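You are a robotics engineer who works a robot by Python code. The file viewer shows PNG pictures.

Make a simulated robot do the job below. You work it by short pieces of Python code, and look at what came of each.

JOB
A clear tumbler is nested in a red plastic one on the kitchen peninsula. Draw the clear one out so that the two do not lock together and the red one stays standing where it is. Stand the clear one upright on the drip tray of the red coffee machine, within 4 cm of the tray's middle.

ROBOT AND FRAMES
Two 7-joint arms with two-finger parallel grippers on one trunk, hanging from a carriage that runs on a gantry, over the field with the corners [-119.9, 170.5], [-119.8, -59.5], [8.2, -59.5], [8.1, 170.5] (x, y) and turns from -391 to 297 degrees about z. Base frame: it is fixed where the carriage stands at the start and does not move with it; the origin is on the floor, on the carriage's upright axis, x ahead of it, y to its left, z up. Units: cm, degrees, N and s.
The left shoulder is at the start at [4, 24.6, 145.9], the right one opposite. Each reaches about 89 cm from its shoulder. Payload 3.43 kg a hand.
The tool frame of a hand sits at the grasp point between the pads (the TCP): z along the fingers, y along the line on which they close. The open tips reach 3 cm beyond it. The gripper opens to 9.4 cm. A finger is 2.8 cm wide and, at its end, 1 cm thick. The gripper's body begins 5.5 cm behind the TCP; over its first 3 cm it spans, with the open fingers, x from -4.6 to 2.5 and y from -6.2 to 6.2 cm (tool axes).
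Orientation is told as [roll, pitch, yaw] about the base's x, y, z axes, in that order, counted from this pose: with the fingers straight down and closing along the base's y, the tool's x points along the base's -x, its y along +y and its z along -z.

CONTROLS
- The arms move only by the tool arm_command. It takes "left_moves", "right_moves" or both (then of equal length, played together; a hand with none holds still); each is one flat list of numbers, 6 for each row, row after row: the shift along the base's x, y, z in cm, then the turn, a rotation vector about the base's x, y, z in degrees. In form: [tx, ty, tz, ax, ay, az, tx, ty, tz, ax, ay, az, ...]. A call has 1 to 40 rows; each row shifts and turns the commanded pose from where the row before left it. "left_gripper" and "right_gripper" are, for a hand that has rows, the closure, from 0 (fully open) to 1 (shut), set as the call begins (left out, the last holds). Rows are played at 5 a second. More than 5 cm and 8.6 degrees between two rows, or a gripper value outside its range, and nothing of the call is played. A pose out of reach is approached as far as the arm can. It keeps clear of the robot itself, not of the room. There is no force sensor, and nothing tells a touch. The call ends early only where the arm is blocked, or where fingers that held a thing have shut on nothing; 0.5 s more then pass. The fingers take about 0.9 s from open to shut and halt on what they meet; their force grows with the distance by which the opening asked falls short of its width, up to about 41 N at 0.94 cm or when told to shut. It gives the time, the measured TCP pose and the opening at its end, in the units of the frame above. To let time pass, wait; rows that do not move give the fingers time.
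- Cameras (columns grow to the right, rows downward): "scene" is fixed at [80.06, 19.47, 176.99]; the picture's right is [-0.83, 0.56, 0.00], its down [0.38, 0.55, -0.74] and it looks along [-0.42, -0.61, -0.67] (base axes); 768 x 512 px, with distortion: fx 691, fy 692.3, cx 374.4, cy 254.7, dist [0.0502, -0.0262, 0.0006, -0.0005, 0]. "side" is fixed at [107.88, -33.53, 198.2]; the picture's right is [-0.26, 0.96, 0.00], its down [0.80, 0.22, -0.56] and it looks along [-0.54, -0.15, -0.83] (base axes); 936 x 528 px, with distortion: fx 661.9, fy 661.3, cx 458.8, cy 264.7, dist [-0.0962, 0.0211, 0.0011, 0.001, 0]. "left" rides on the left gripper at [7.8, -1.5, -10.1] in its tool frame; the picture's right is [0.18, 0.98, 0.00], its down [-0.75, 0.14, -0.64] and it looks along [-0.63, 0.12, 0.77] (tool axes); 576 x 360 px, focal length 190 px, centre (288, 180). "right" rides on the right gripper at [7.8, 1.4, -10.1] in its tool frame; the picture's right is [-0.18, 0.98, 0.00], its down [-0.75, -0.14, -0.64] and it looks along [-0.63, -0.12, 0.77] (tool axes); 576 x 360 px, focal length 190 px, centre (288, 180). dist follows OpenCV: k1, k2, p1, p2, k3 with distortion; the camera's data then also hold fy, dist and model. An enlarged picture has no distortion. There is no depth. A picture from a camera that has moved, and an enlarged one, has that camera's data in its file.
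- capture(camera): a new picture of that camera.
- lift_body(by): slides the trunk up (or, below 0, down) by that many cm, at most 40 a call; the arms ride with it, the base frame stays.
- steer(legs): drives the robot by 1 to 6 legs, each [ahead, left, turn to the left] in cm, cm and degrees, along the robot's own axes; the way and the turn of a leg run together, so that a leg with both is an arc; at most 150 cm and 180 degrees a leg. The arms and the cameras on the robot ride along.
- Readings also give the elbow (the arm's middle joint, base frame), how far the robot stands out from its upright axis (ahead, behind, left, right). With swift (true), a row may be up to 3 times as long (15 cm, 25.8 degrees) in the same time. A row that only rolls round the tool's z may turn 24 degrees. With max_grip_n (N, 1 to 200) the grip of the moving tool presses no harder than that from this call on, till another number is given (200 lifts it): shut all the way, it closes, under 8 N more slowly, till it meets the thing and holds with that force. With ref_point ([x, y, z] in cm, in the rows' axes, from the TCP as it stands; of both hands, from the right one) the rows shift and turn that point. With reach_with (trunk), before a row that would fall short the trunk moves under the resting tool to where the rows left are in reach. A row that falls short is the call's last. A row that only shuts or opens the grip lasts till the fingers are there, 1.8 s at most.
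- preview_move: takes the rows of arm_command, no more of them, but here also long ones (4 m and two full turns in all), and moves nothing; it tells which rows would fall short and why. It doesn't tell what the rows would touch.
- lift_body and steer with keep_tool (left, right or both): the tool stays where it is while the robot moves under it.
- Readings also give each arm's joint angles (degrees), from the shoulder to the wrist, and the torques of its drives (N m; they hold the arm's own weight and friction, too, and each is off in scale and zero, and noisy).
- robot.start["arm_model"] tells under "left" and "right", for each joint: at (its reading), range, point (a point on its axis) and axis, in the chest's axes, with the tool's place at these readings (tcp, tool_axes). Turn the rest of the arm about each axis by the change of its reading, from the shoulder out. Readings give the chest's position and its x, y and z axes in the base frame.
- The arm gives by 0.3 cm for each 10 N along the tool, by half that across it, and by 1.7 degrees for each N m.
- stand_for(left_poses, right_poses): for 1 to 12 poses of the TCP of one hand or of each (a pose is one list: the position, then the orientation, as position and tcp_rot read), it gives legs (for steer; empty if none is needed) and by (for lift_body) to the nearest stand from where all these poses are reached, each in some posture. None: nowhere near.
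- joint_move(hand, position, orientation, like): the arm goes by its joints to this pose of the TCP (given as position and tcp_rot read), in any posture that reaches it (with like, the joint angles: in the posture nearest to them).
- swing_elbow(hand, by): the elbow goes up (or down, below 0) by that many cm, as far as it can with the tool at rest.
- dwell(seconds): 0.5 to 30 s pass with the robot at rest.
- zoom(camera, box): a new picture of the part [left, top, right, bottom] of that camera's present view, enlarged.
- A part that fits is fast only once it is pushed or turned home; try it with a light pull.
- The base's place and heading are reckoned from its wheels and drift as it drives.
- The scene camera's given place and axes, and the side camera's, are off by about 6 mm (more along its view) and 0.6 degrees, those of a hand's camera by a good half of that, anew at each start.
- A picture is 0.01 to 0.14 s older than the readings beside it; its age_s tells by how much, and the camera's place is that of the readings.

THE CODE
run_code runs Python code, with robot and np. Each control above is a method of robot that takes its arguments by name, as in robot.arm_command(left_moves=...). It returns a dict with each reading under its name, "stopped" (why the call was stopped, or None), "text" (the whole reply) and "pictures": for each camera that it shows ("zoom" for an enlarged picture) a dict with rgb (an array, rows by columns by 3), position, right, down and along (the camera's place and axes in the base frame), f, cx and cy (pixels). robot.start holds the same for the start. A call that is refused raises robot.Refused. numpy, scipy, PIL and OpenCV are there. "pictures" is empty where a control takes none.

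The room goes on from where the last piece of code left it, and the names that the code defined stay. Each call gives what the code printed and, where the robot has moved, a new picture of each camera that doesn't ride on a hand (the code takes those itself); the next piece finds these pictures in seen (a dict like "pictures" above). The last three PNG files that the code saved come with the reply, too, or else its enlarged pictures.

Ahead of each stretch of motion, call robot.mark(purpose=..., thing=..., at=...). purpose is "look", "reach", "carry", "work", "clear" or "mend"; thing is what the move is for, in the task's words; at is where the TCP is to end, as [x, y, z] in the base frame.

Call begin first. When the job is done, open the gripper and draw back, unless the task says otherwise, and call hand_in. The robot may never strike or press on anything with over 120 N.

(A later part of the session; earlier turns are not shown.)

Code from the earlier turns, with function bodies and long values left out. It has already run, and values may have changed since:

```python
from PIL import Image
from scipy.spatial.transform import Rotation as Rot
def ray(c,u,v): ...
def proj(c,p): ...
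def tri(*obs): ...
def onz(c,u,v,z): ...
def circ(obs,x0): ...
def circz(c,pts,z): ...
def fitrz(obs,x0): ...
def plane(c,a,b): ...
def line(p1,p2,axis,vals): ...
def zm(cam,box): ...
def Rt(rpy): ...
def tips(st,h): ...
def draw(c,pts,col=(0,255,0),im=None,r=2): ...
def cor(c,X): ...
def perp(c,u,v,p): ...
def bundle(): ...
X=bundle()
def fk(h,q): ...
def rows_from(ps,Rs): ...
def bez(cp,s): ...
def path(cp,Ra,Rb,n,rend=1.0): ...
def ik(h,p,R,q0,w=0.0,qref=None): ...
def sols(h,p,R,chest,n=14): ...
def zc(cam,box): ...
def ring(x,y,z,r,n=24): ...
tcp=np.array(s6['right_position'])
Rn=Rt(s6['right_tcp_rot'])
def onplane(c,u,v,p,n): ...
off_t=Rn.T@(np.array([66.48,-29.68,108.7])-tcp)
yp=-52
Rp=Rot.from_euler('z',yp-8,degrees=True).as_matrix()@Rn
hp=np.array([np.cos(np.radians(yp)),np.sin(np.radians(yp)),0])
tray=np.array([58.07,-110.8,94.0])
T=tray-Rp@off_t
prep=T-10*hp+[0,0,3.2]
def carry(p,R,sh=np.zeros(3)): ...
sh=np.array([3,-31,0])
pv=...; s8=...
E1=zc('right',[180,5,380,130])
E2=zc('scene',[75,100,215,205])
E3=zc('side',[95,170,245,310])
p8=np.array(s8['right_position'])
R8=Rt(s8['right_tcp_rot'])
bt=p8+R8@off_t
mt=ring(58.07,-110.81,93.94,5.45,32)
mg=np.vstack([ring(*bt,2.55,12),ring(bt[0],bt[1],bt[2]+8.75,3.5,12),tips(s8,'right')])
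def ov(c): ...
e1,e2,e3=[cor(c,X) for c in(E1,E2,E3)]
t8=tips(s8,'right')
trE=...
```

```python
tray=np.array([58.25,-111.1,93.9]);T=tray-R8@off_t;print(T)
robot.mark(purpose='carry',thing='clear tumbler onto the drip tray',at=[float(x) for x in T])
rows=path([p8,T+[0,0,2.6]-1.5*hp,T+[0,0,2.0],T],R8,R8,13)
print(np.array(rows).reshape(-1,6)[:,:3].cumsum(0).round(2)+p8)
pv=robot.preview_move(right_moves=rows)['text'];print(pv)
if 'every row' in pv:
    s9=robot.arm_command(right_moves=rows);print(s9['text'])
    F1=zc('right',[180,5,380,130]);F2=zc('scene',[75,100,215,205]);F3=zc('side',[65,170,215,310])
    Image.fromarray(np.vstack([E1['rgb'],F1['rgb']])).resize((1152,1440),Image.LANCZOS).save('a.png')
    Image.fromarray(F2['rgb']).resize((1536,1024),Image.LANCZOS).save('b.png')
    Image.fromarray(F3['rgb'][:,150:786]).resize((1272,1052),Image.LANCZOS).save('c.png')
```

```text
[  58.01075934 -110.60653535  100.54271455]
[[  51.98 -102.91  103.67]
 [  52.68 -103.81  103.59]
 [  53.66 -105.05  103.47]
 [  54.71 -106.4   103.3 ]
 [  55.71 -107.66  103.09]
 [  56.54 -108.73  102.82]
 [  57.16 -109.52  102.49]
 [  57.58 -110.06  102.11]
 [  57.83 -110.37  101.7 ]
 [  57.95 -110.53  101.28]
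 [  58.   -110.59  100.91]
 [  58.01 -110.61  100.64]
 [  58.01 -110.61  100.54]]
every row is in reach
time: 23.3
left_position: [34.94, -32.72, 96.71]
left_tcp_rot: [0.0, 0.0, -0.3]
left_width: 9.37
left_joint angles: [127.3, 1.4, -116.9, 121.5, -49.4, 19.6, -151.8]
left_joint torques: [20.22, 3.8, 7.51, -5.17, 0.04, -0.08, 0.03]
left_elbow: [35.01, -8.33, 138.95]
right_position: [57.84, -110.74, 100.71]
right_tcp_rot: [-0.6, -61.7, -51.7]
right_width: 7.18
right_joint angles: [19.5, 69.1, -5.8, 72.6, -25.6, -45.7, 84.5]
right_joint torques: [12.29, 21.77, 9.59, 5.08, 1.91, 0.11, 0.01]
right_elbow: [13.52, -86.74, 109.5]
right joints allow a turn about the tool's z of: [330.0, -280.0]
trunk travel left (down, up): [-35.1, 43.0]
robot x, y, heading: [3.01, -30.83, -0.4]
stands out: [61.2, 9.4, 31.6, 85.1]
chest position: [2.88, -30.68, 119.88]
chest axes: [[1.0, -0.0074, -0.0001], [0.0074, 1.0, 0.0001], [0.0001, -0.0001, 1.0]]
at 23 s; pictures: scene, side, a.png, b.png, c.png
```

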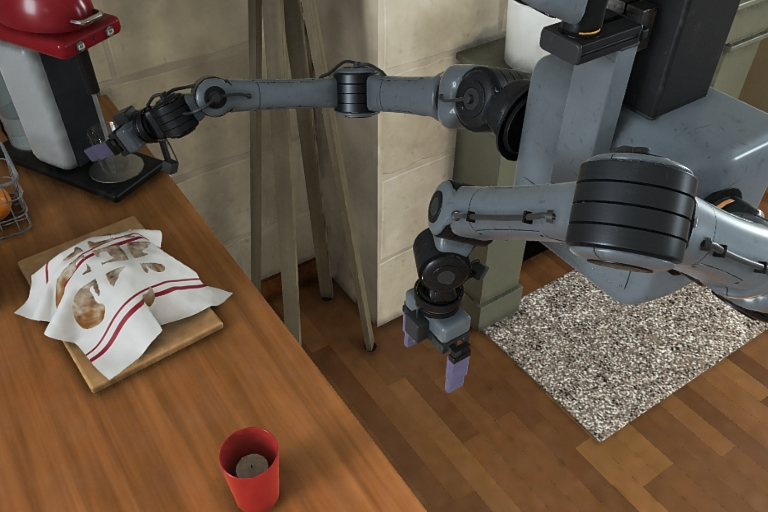

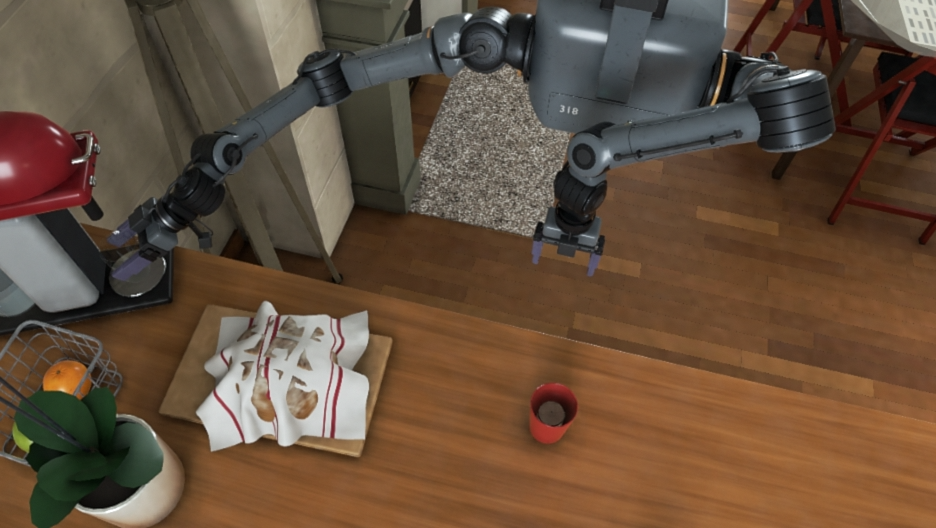

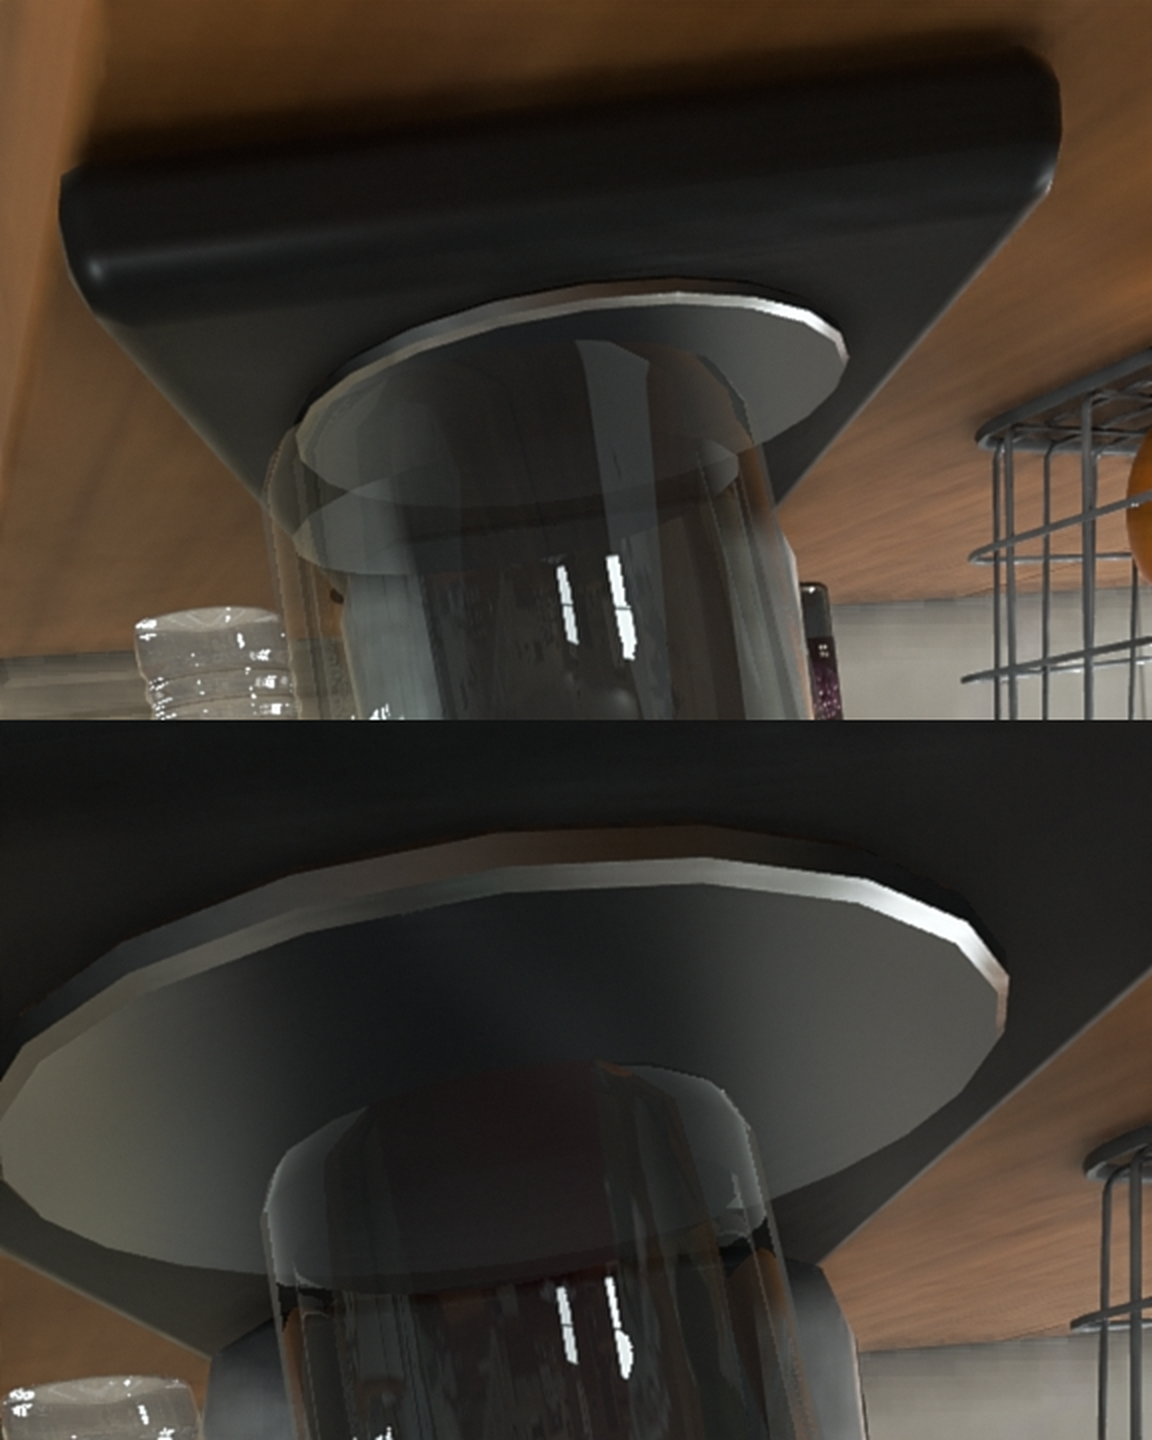

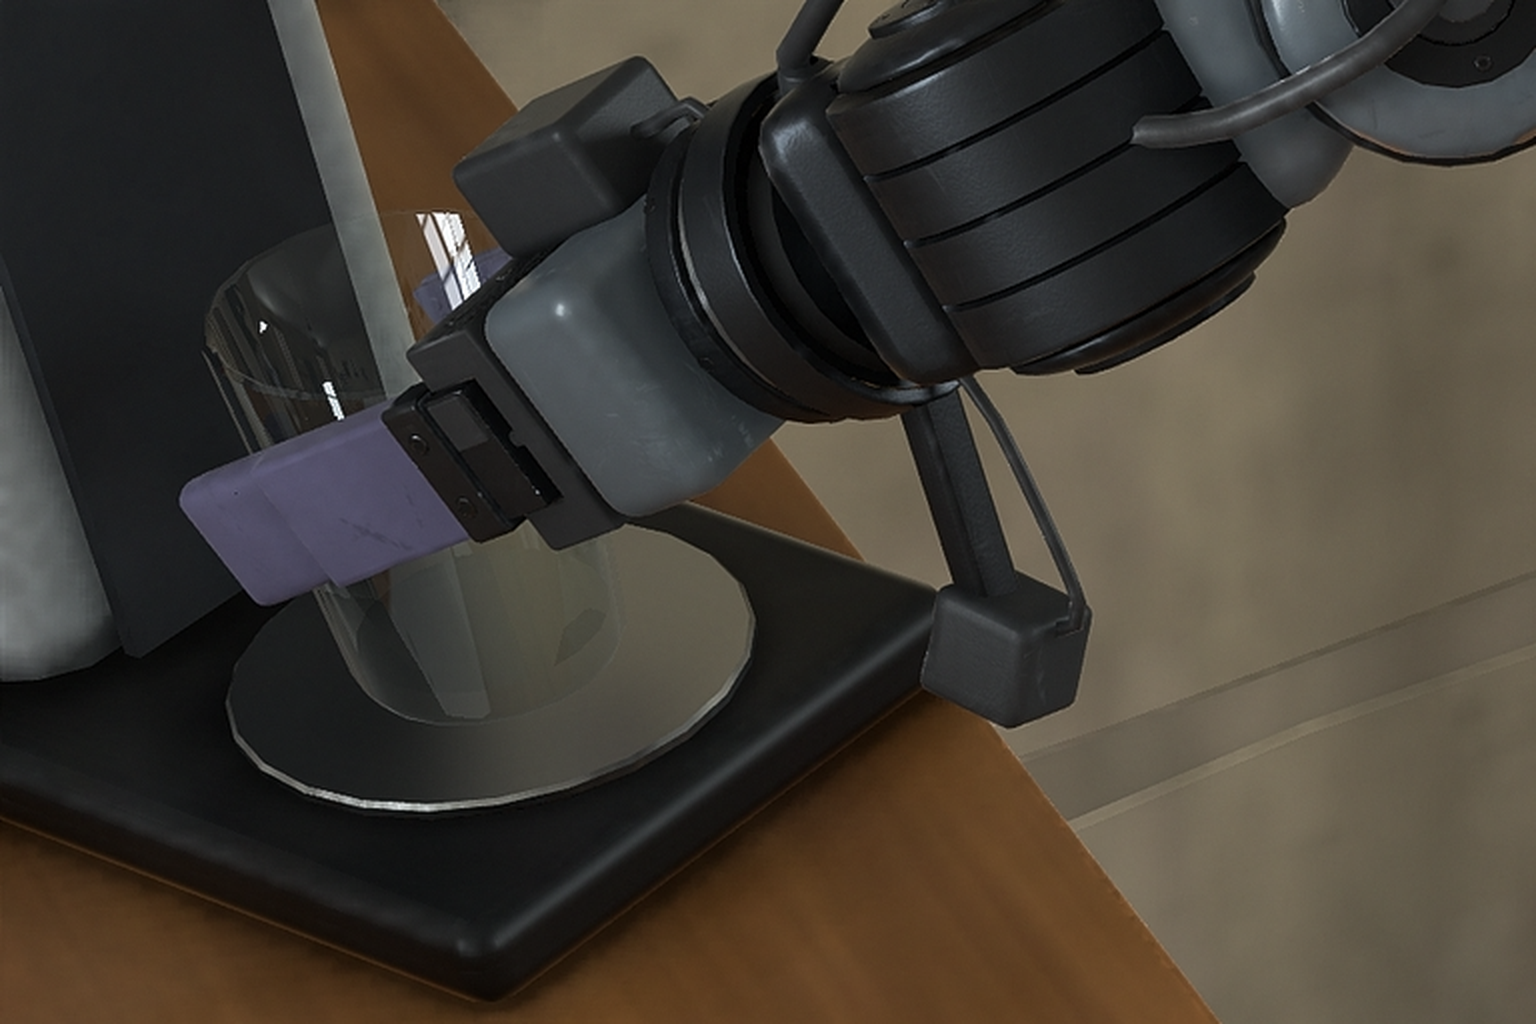

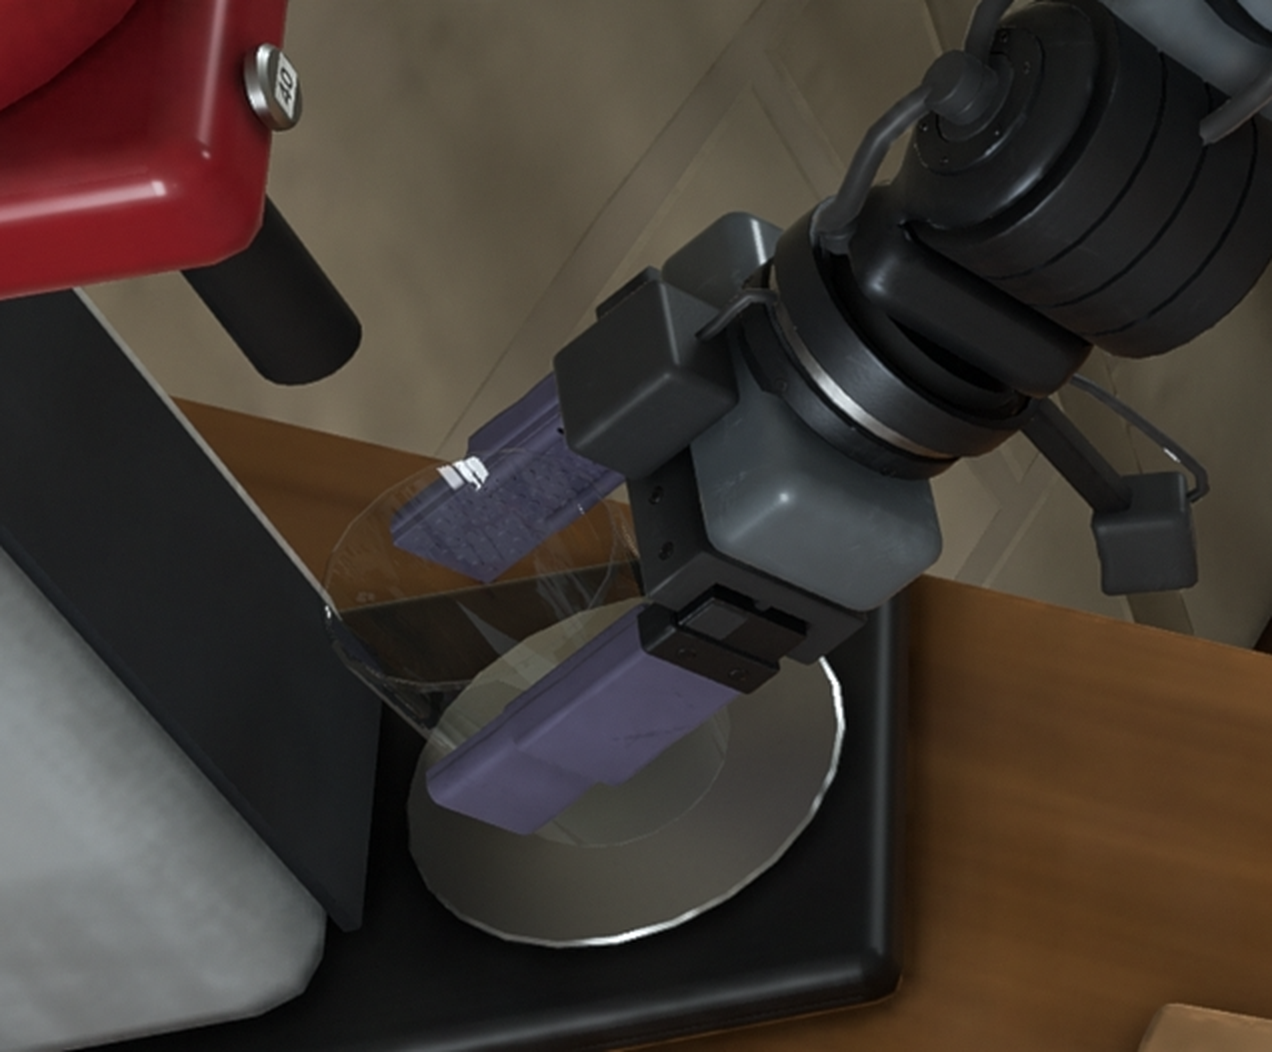

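```python
f1,f2,f3=[cor(c,X) for c in(F1,F2,F3)]
trF=[(u/2,(v-720)/2) for u,v in[(22,1047),(127,972),(297,907),(503,866),(703,858),(866,878),(968,922),(1008,976),(1005,1030),(965,1090),(900,1138),(800,1188),(600,1247),(420,1270),(210,1266),(105,1246),(38,1214)]]
print('tray in hand cam',circ([(f1,trF),(e1,trE)],[58,-111,94,5.4])[0])
for z in(93.8,94,94.2): print(z,circz(f1,trF,z))
gb=[(u/2,(v-720)/2) for u,v in[(293,1146),(330,1122),(370,1105),(480,1074),(600,1061),(660,1065),(718,1084)]]
for z in(93.8,94,94.2,94.4): print('glass',z,circz(f1,gb,z))
print('bottom by reading',np.array(s9['right_position'])+Rt(s9['right_tcp_rot'])@off_t)
print('bottom fixed',circ([(f2,[(u/2,v/2) for u,v in[(365,690),(400,715),(460,725),(530,716),(590,685),(620,645)]]),(f3,[(u/2+150,v/2) for u,v in[(555,840),(600,846),(650,833),(700,797),(724,760),(728,720)]])],[58,-111,94,2.7]))
print('rim fixed',circ([(f2,[(u/2,v/2) for u,v in[(204,325),(220,287),(260,252),(325,222),(400,210),(470,213),(220,365),(280,392),(370,394)]]),(f3,[(u/2+150,v/2) for u,v in[(325,600),(338,545),(380,495),(440,462),(500,448),(618,540),(600,605),(530,660),(440,688),(380,680),(340,648)]])],[58,-111,103,3.5])[0])
```

```text
tray in hand cam [  58.14 -110.74   94.3     5.28]
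93.8 (array([  59.06, -112.3 ,    5.95]), 0.051)
94 (array([  58.74, -111.75,    5.69]), 0.049)
94.2 (array([  58.41, -111.19,    5.44]), 0.047)
glass 93.8 (array([  59.33, -112.87,    3.04]), 0.023)
glass 94 (array([  58.99, -112.29,    2.91]), 0.022)
glass 94.2 (array([  58.65, -111.71,    2.78]), 0.021)
glass 94.4 (array([  58.31, -111.13,    2.65]), 0.02)
bottom by reading [  58.08010155 -111.23304634   94.06728545]
bottom fixed (array([  57.93, -111.07,   93.86,    2.69]), array([ 0.06,  0.01,  0.01,  0.06, -0.02, -0.05, -0.03, -0.03, -0.04,
       -0.05,  0.  ,  0.06]))
rim fixed [  58.08 -110.89  102.76    3.57]
at 23 s; pictures: none, as the robot has not moved
```

```python
s10=robot.arm_command(right_moves=[0,0,-0.15,0,0,0, 0,0,-0.1,0,0,0])
print(s10['right_position'],s10['right_tcp_rot'],s10['right_joint torques'],s10['stopped'])
back=np.array(s10['right_position'])-17*hp+[0,0,6]
robot.mark(purpose='clear',thing='clear tumbler',at=[float(x) for x in back])
s11=robot.arm_command(right_moves=[0]*6,right_gripper=0)
print(s11['right_position'],s11['right_width'],s11['right_joint torques'],s11['stopped'])
J1=zc('right',[150,0,420,240]);J2=zc('scene',[75,100,215,205]);J3=zc('side',[65,170,215,310])
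```

```text
[57.86, -110.78, 100.7] [-0.1, -62.1, -52.2] [9.87, 18.58, 7.25, 4.37, 0.82, 0.3, -0.1] None
[58.04, -110.76, 100.41] 9.41 [12.59, 21.3, 9.22, 4.47, 1.52, 0.14, -0.04] None
at 25 s; pictures: scene, side, 091_zoom.png, 092_zoom.png, 093_zoom.png
```

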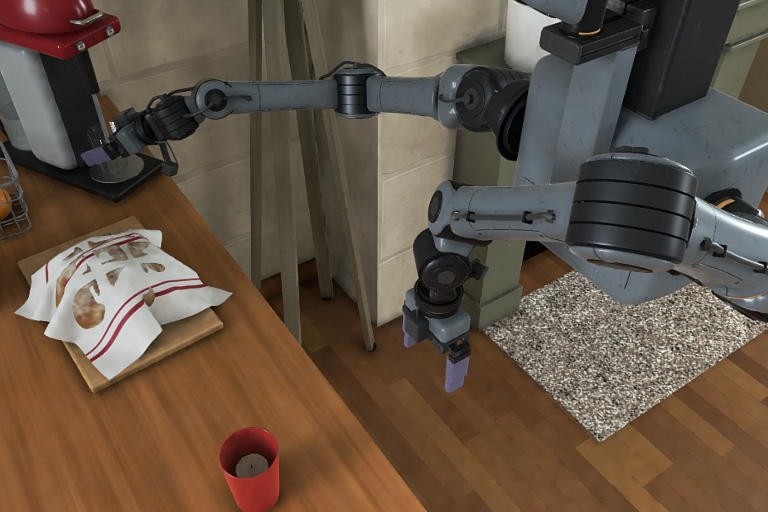

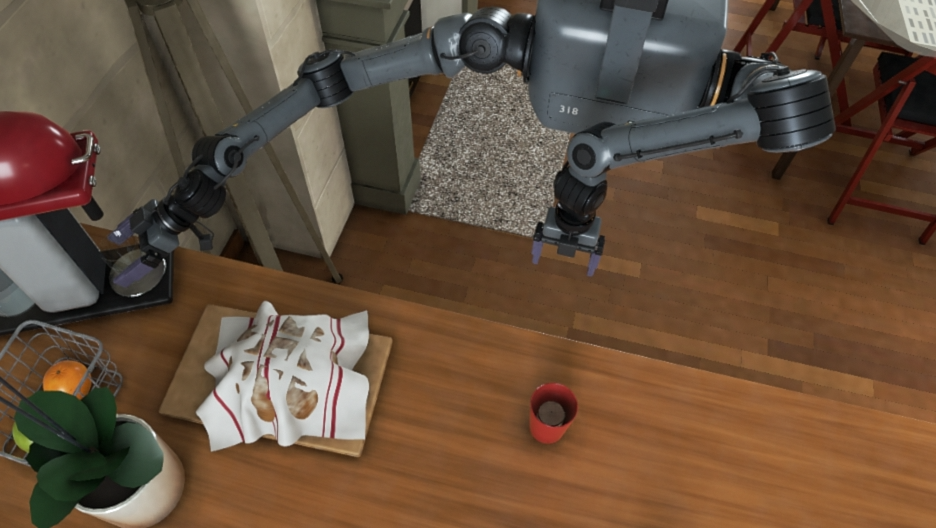

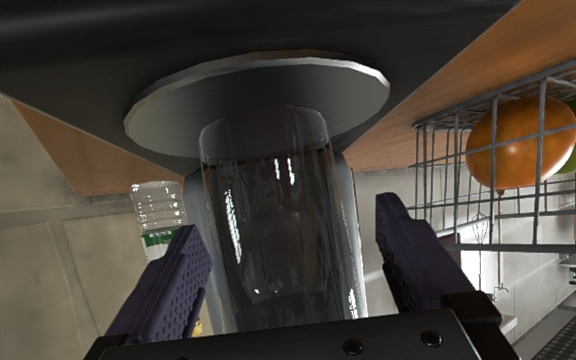

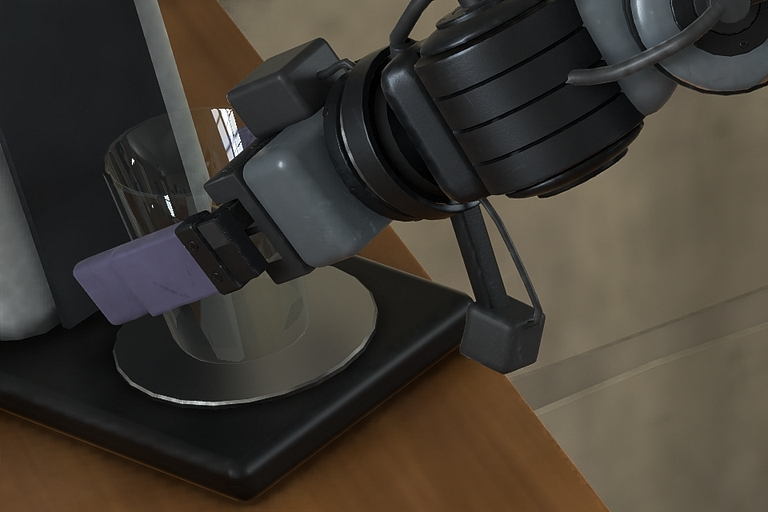

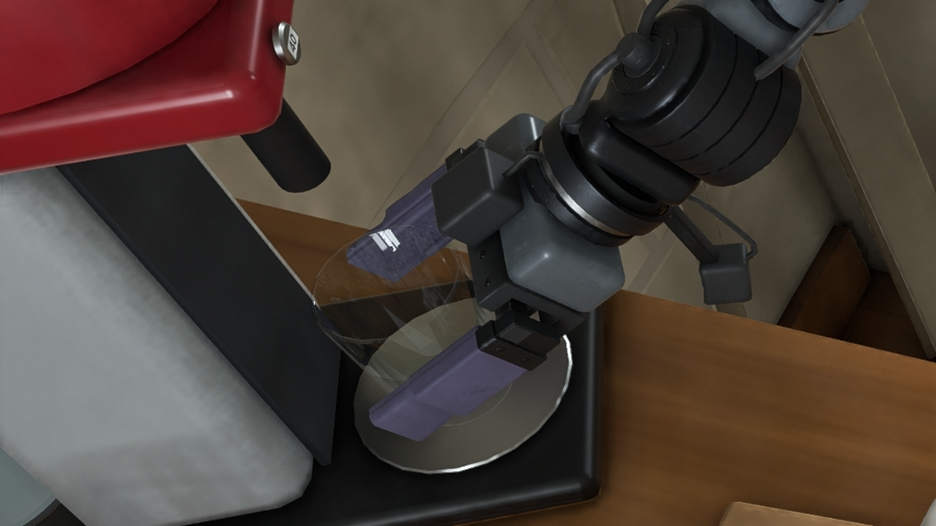

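```python
p11=np.array(s11['right_position']);R11=Rt(s11['right_tcp_rot'])
rows=path([p11,back],R11,R11,9)
pv=robot.preview_move(right_moves=rows)['text'];print(pv)
if 'every row' in pv:
    s12=robot.arm_command(right_moves=rows);print(s12['right_position'],s12['right_elbow'],s12['right_width'],s12['stopped'])
    K1=zc('scene',[60,105,180,205]);K2=zc('side',[60,195,200,315]);K3=zc('scene',[180,384,308,512])
```

```text
every row is in reach
[47.34, -97.31, 106.79] [6.33, -86.37, 106.17] 9.41 None
at 27 s; pictures: scene, side, 097_zoom.png, 098_zoom.png, 099_zoom.png
```

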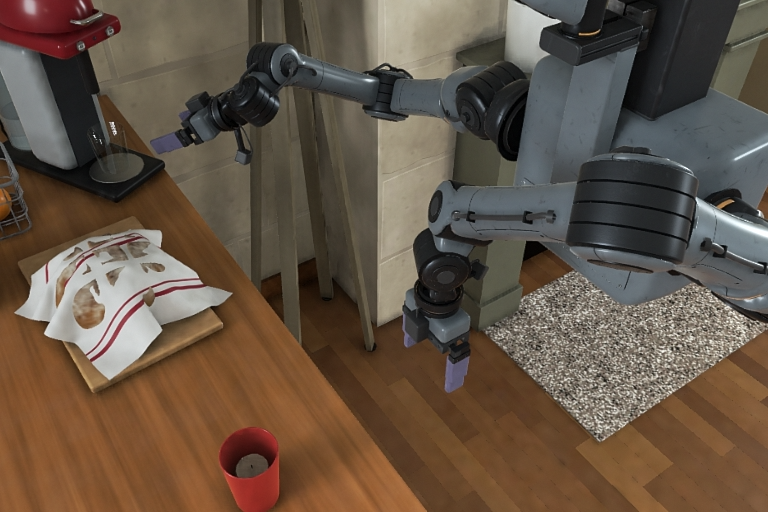

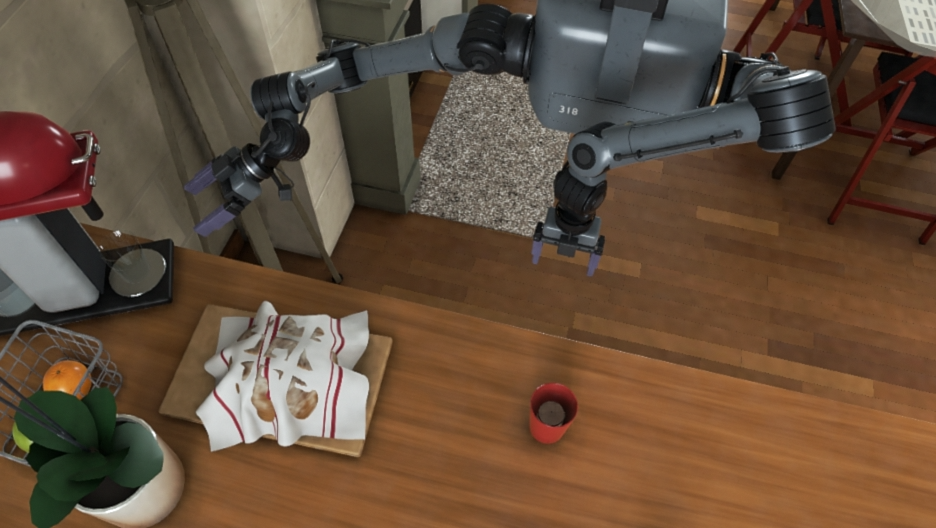

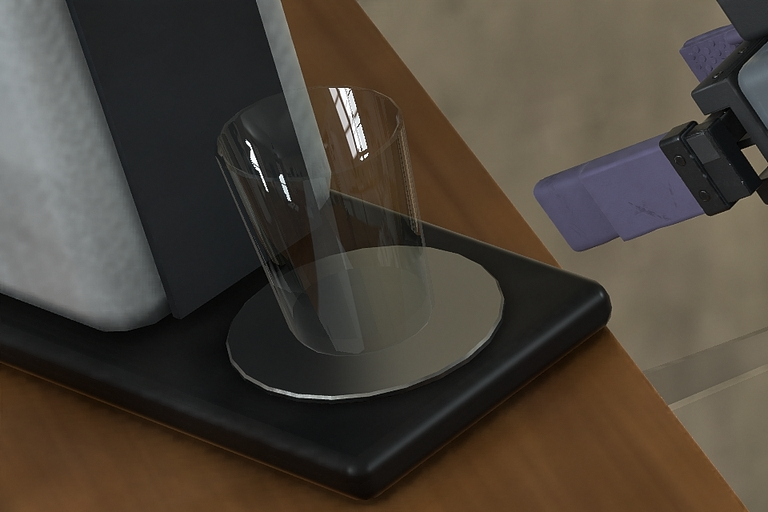

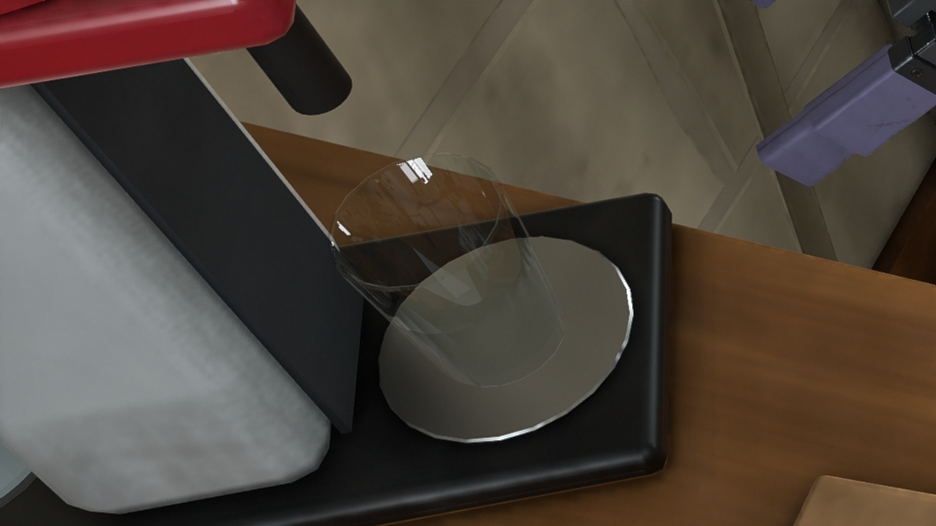

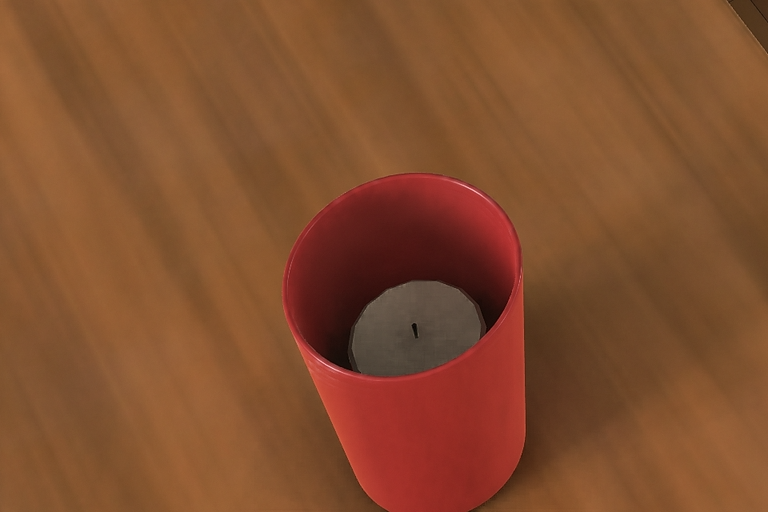

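```python
k1,k2=cor(K1,X),cor(K2,X)
r=circ([(k1,[(217,145),(228,122),(255,102),(300,88),(350,87),(390,100),(403,122),(380,150),(300,174),(245,170)]),(k2,[(332,240),(342,203),(375,172),(440,152),(485,168),(502,205),(488,243),(440,278),(385,289),(347,272)])],[58,-111,103,3.5])[0]
print(r,'off the middle by',np.linalg.norm(r[:2]-[58.07,-110.81]).round(2))
```

```text
[  58.04 -110.89  102.79    3.43] off the middle by 0.09
at 27 s; pictures: none, as the robot has not moved
```

Request:
hand_in()

```text
Handed in.
```

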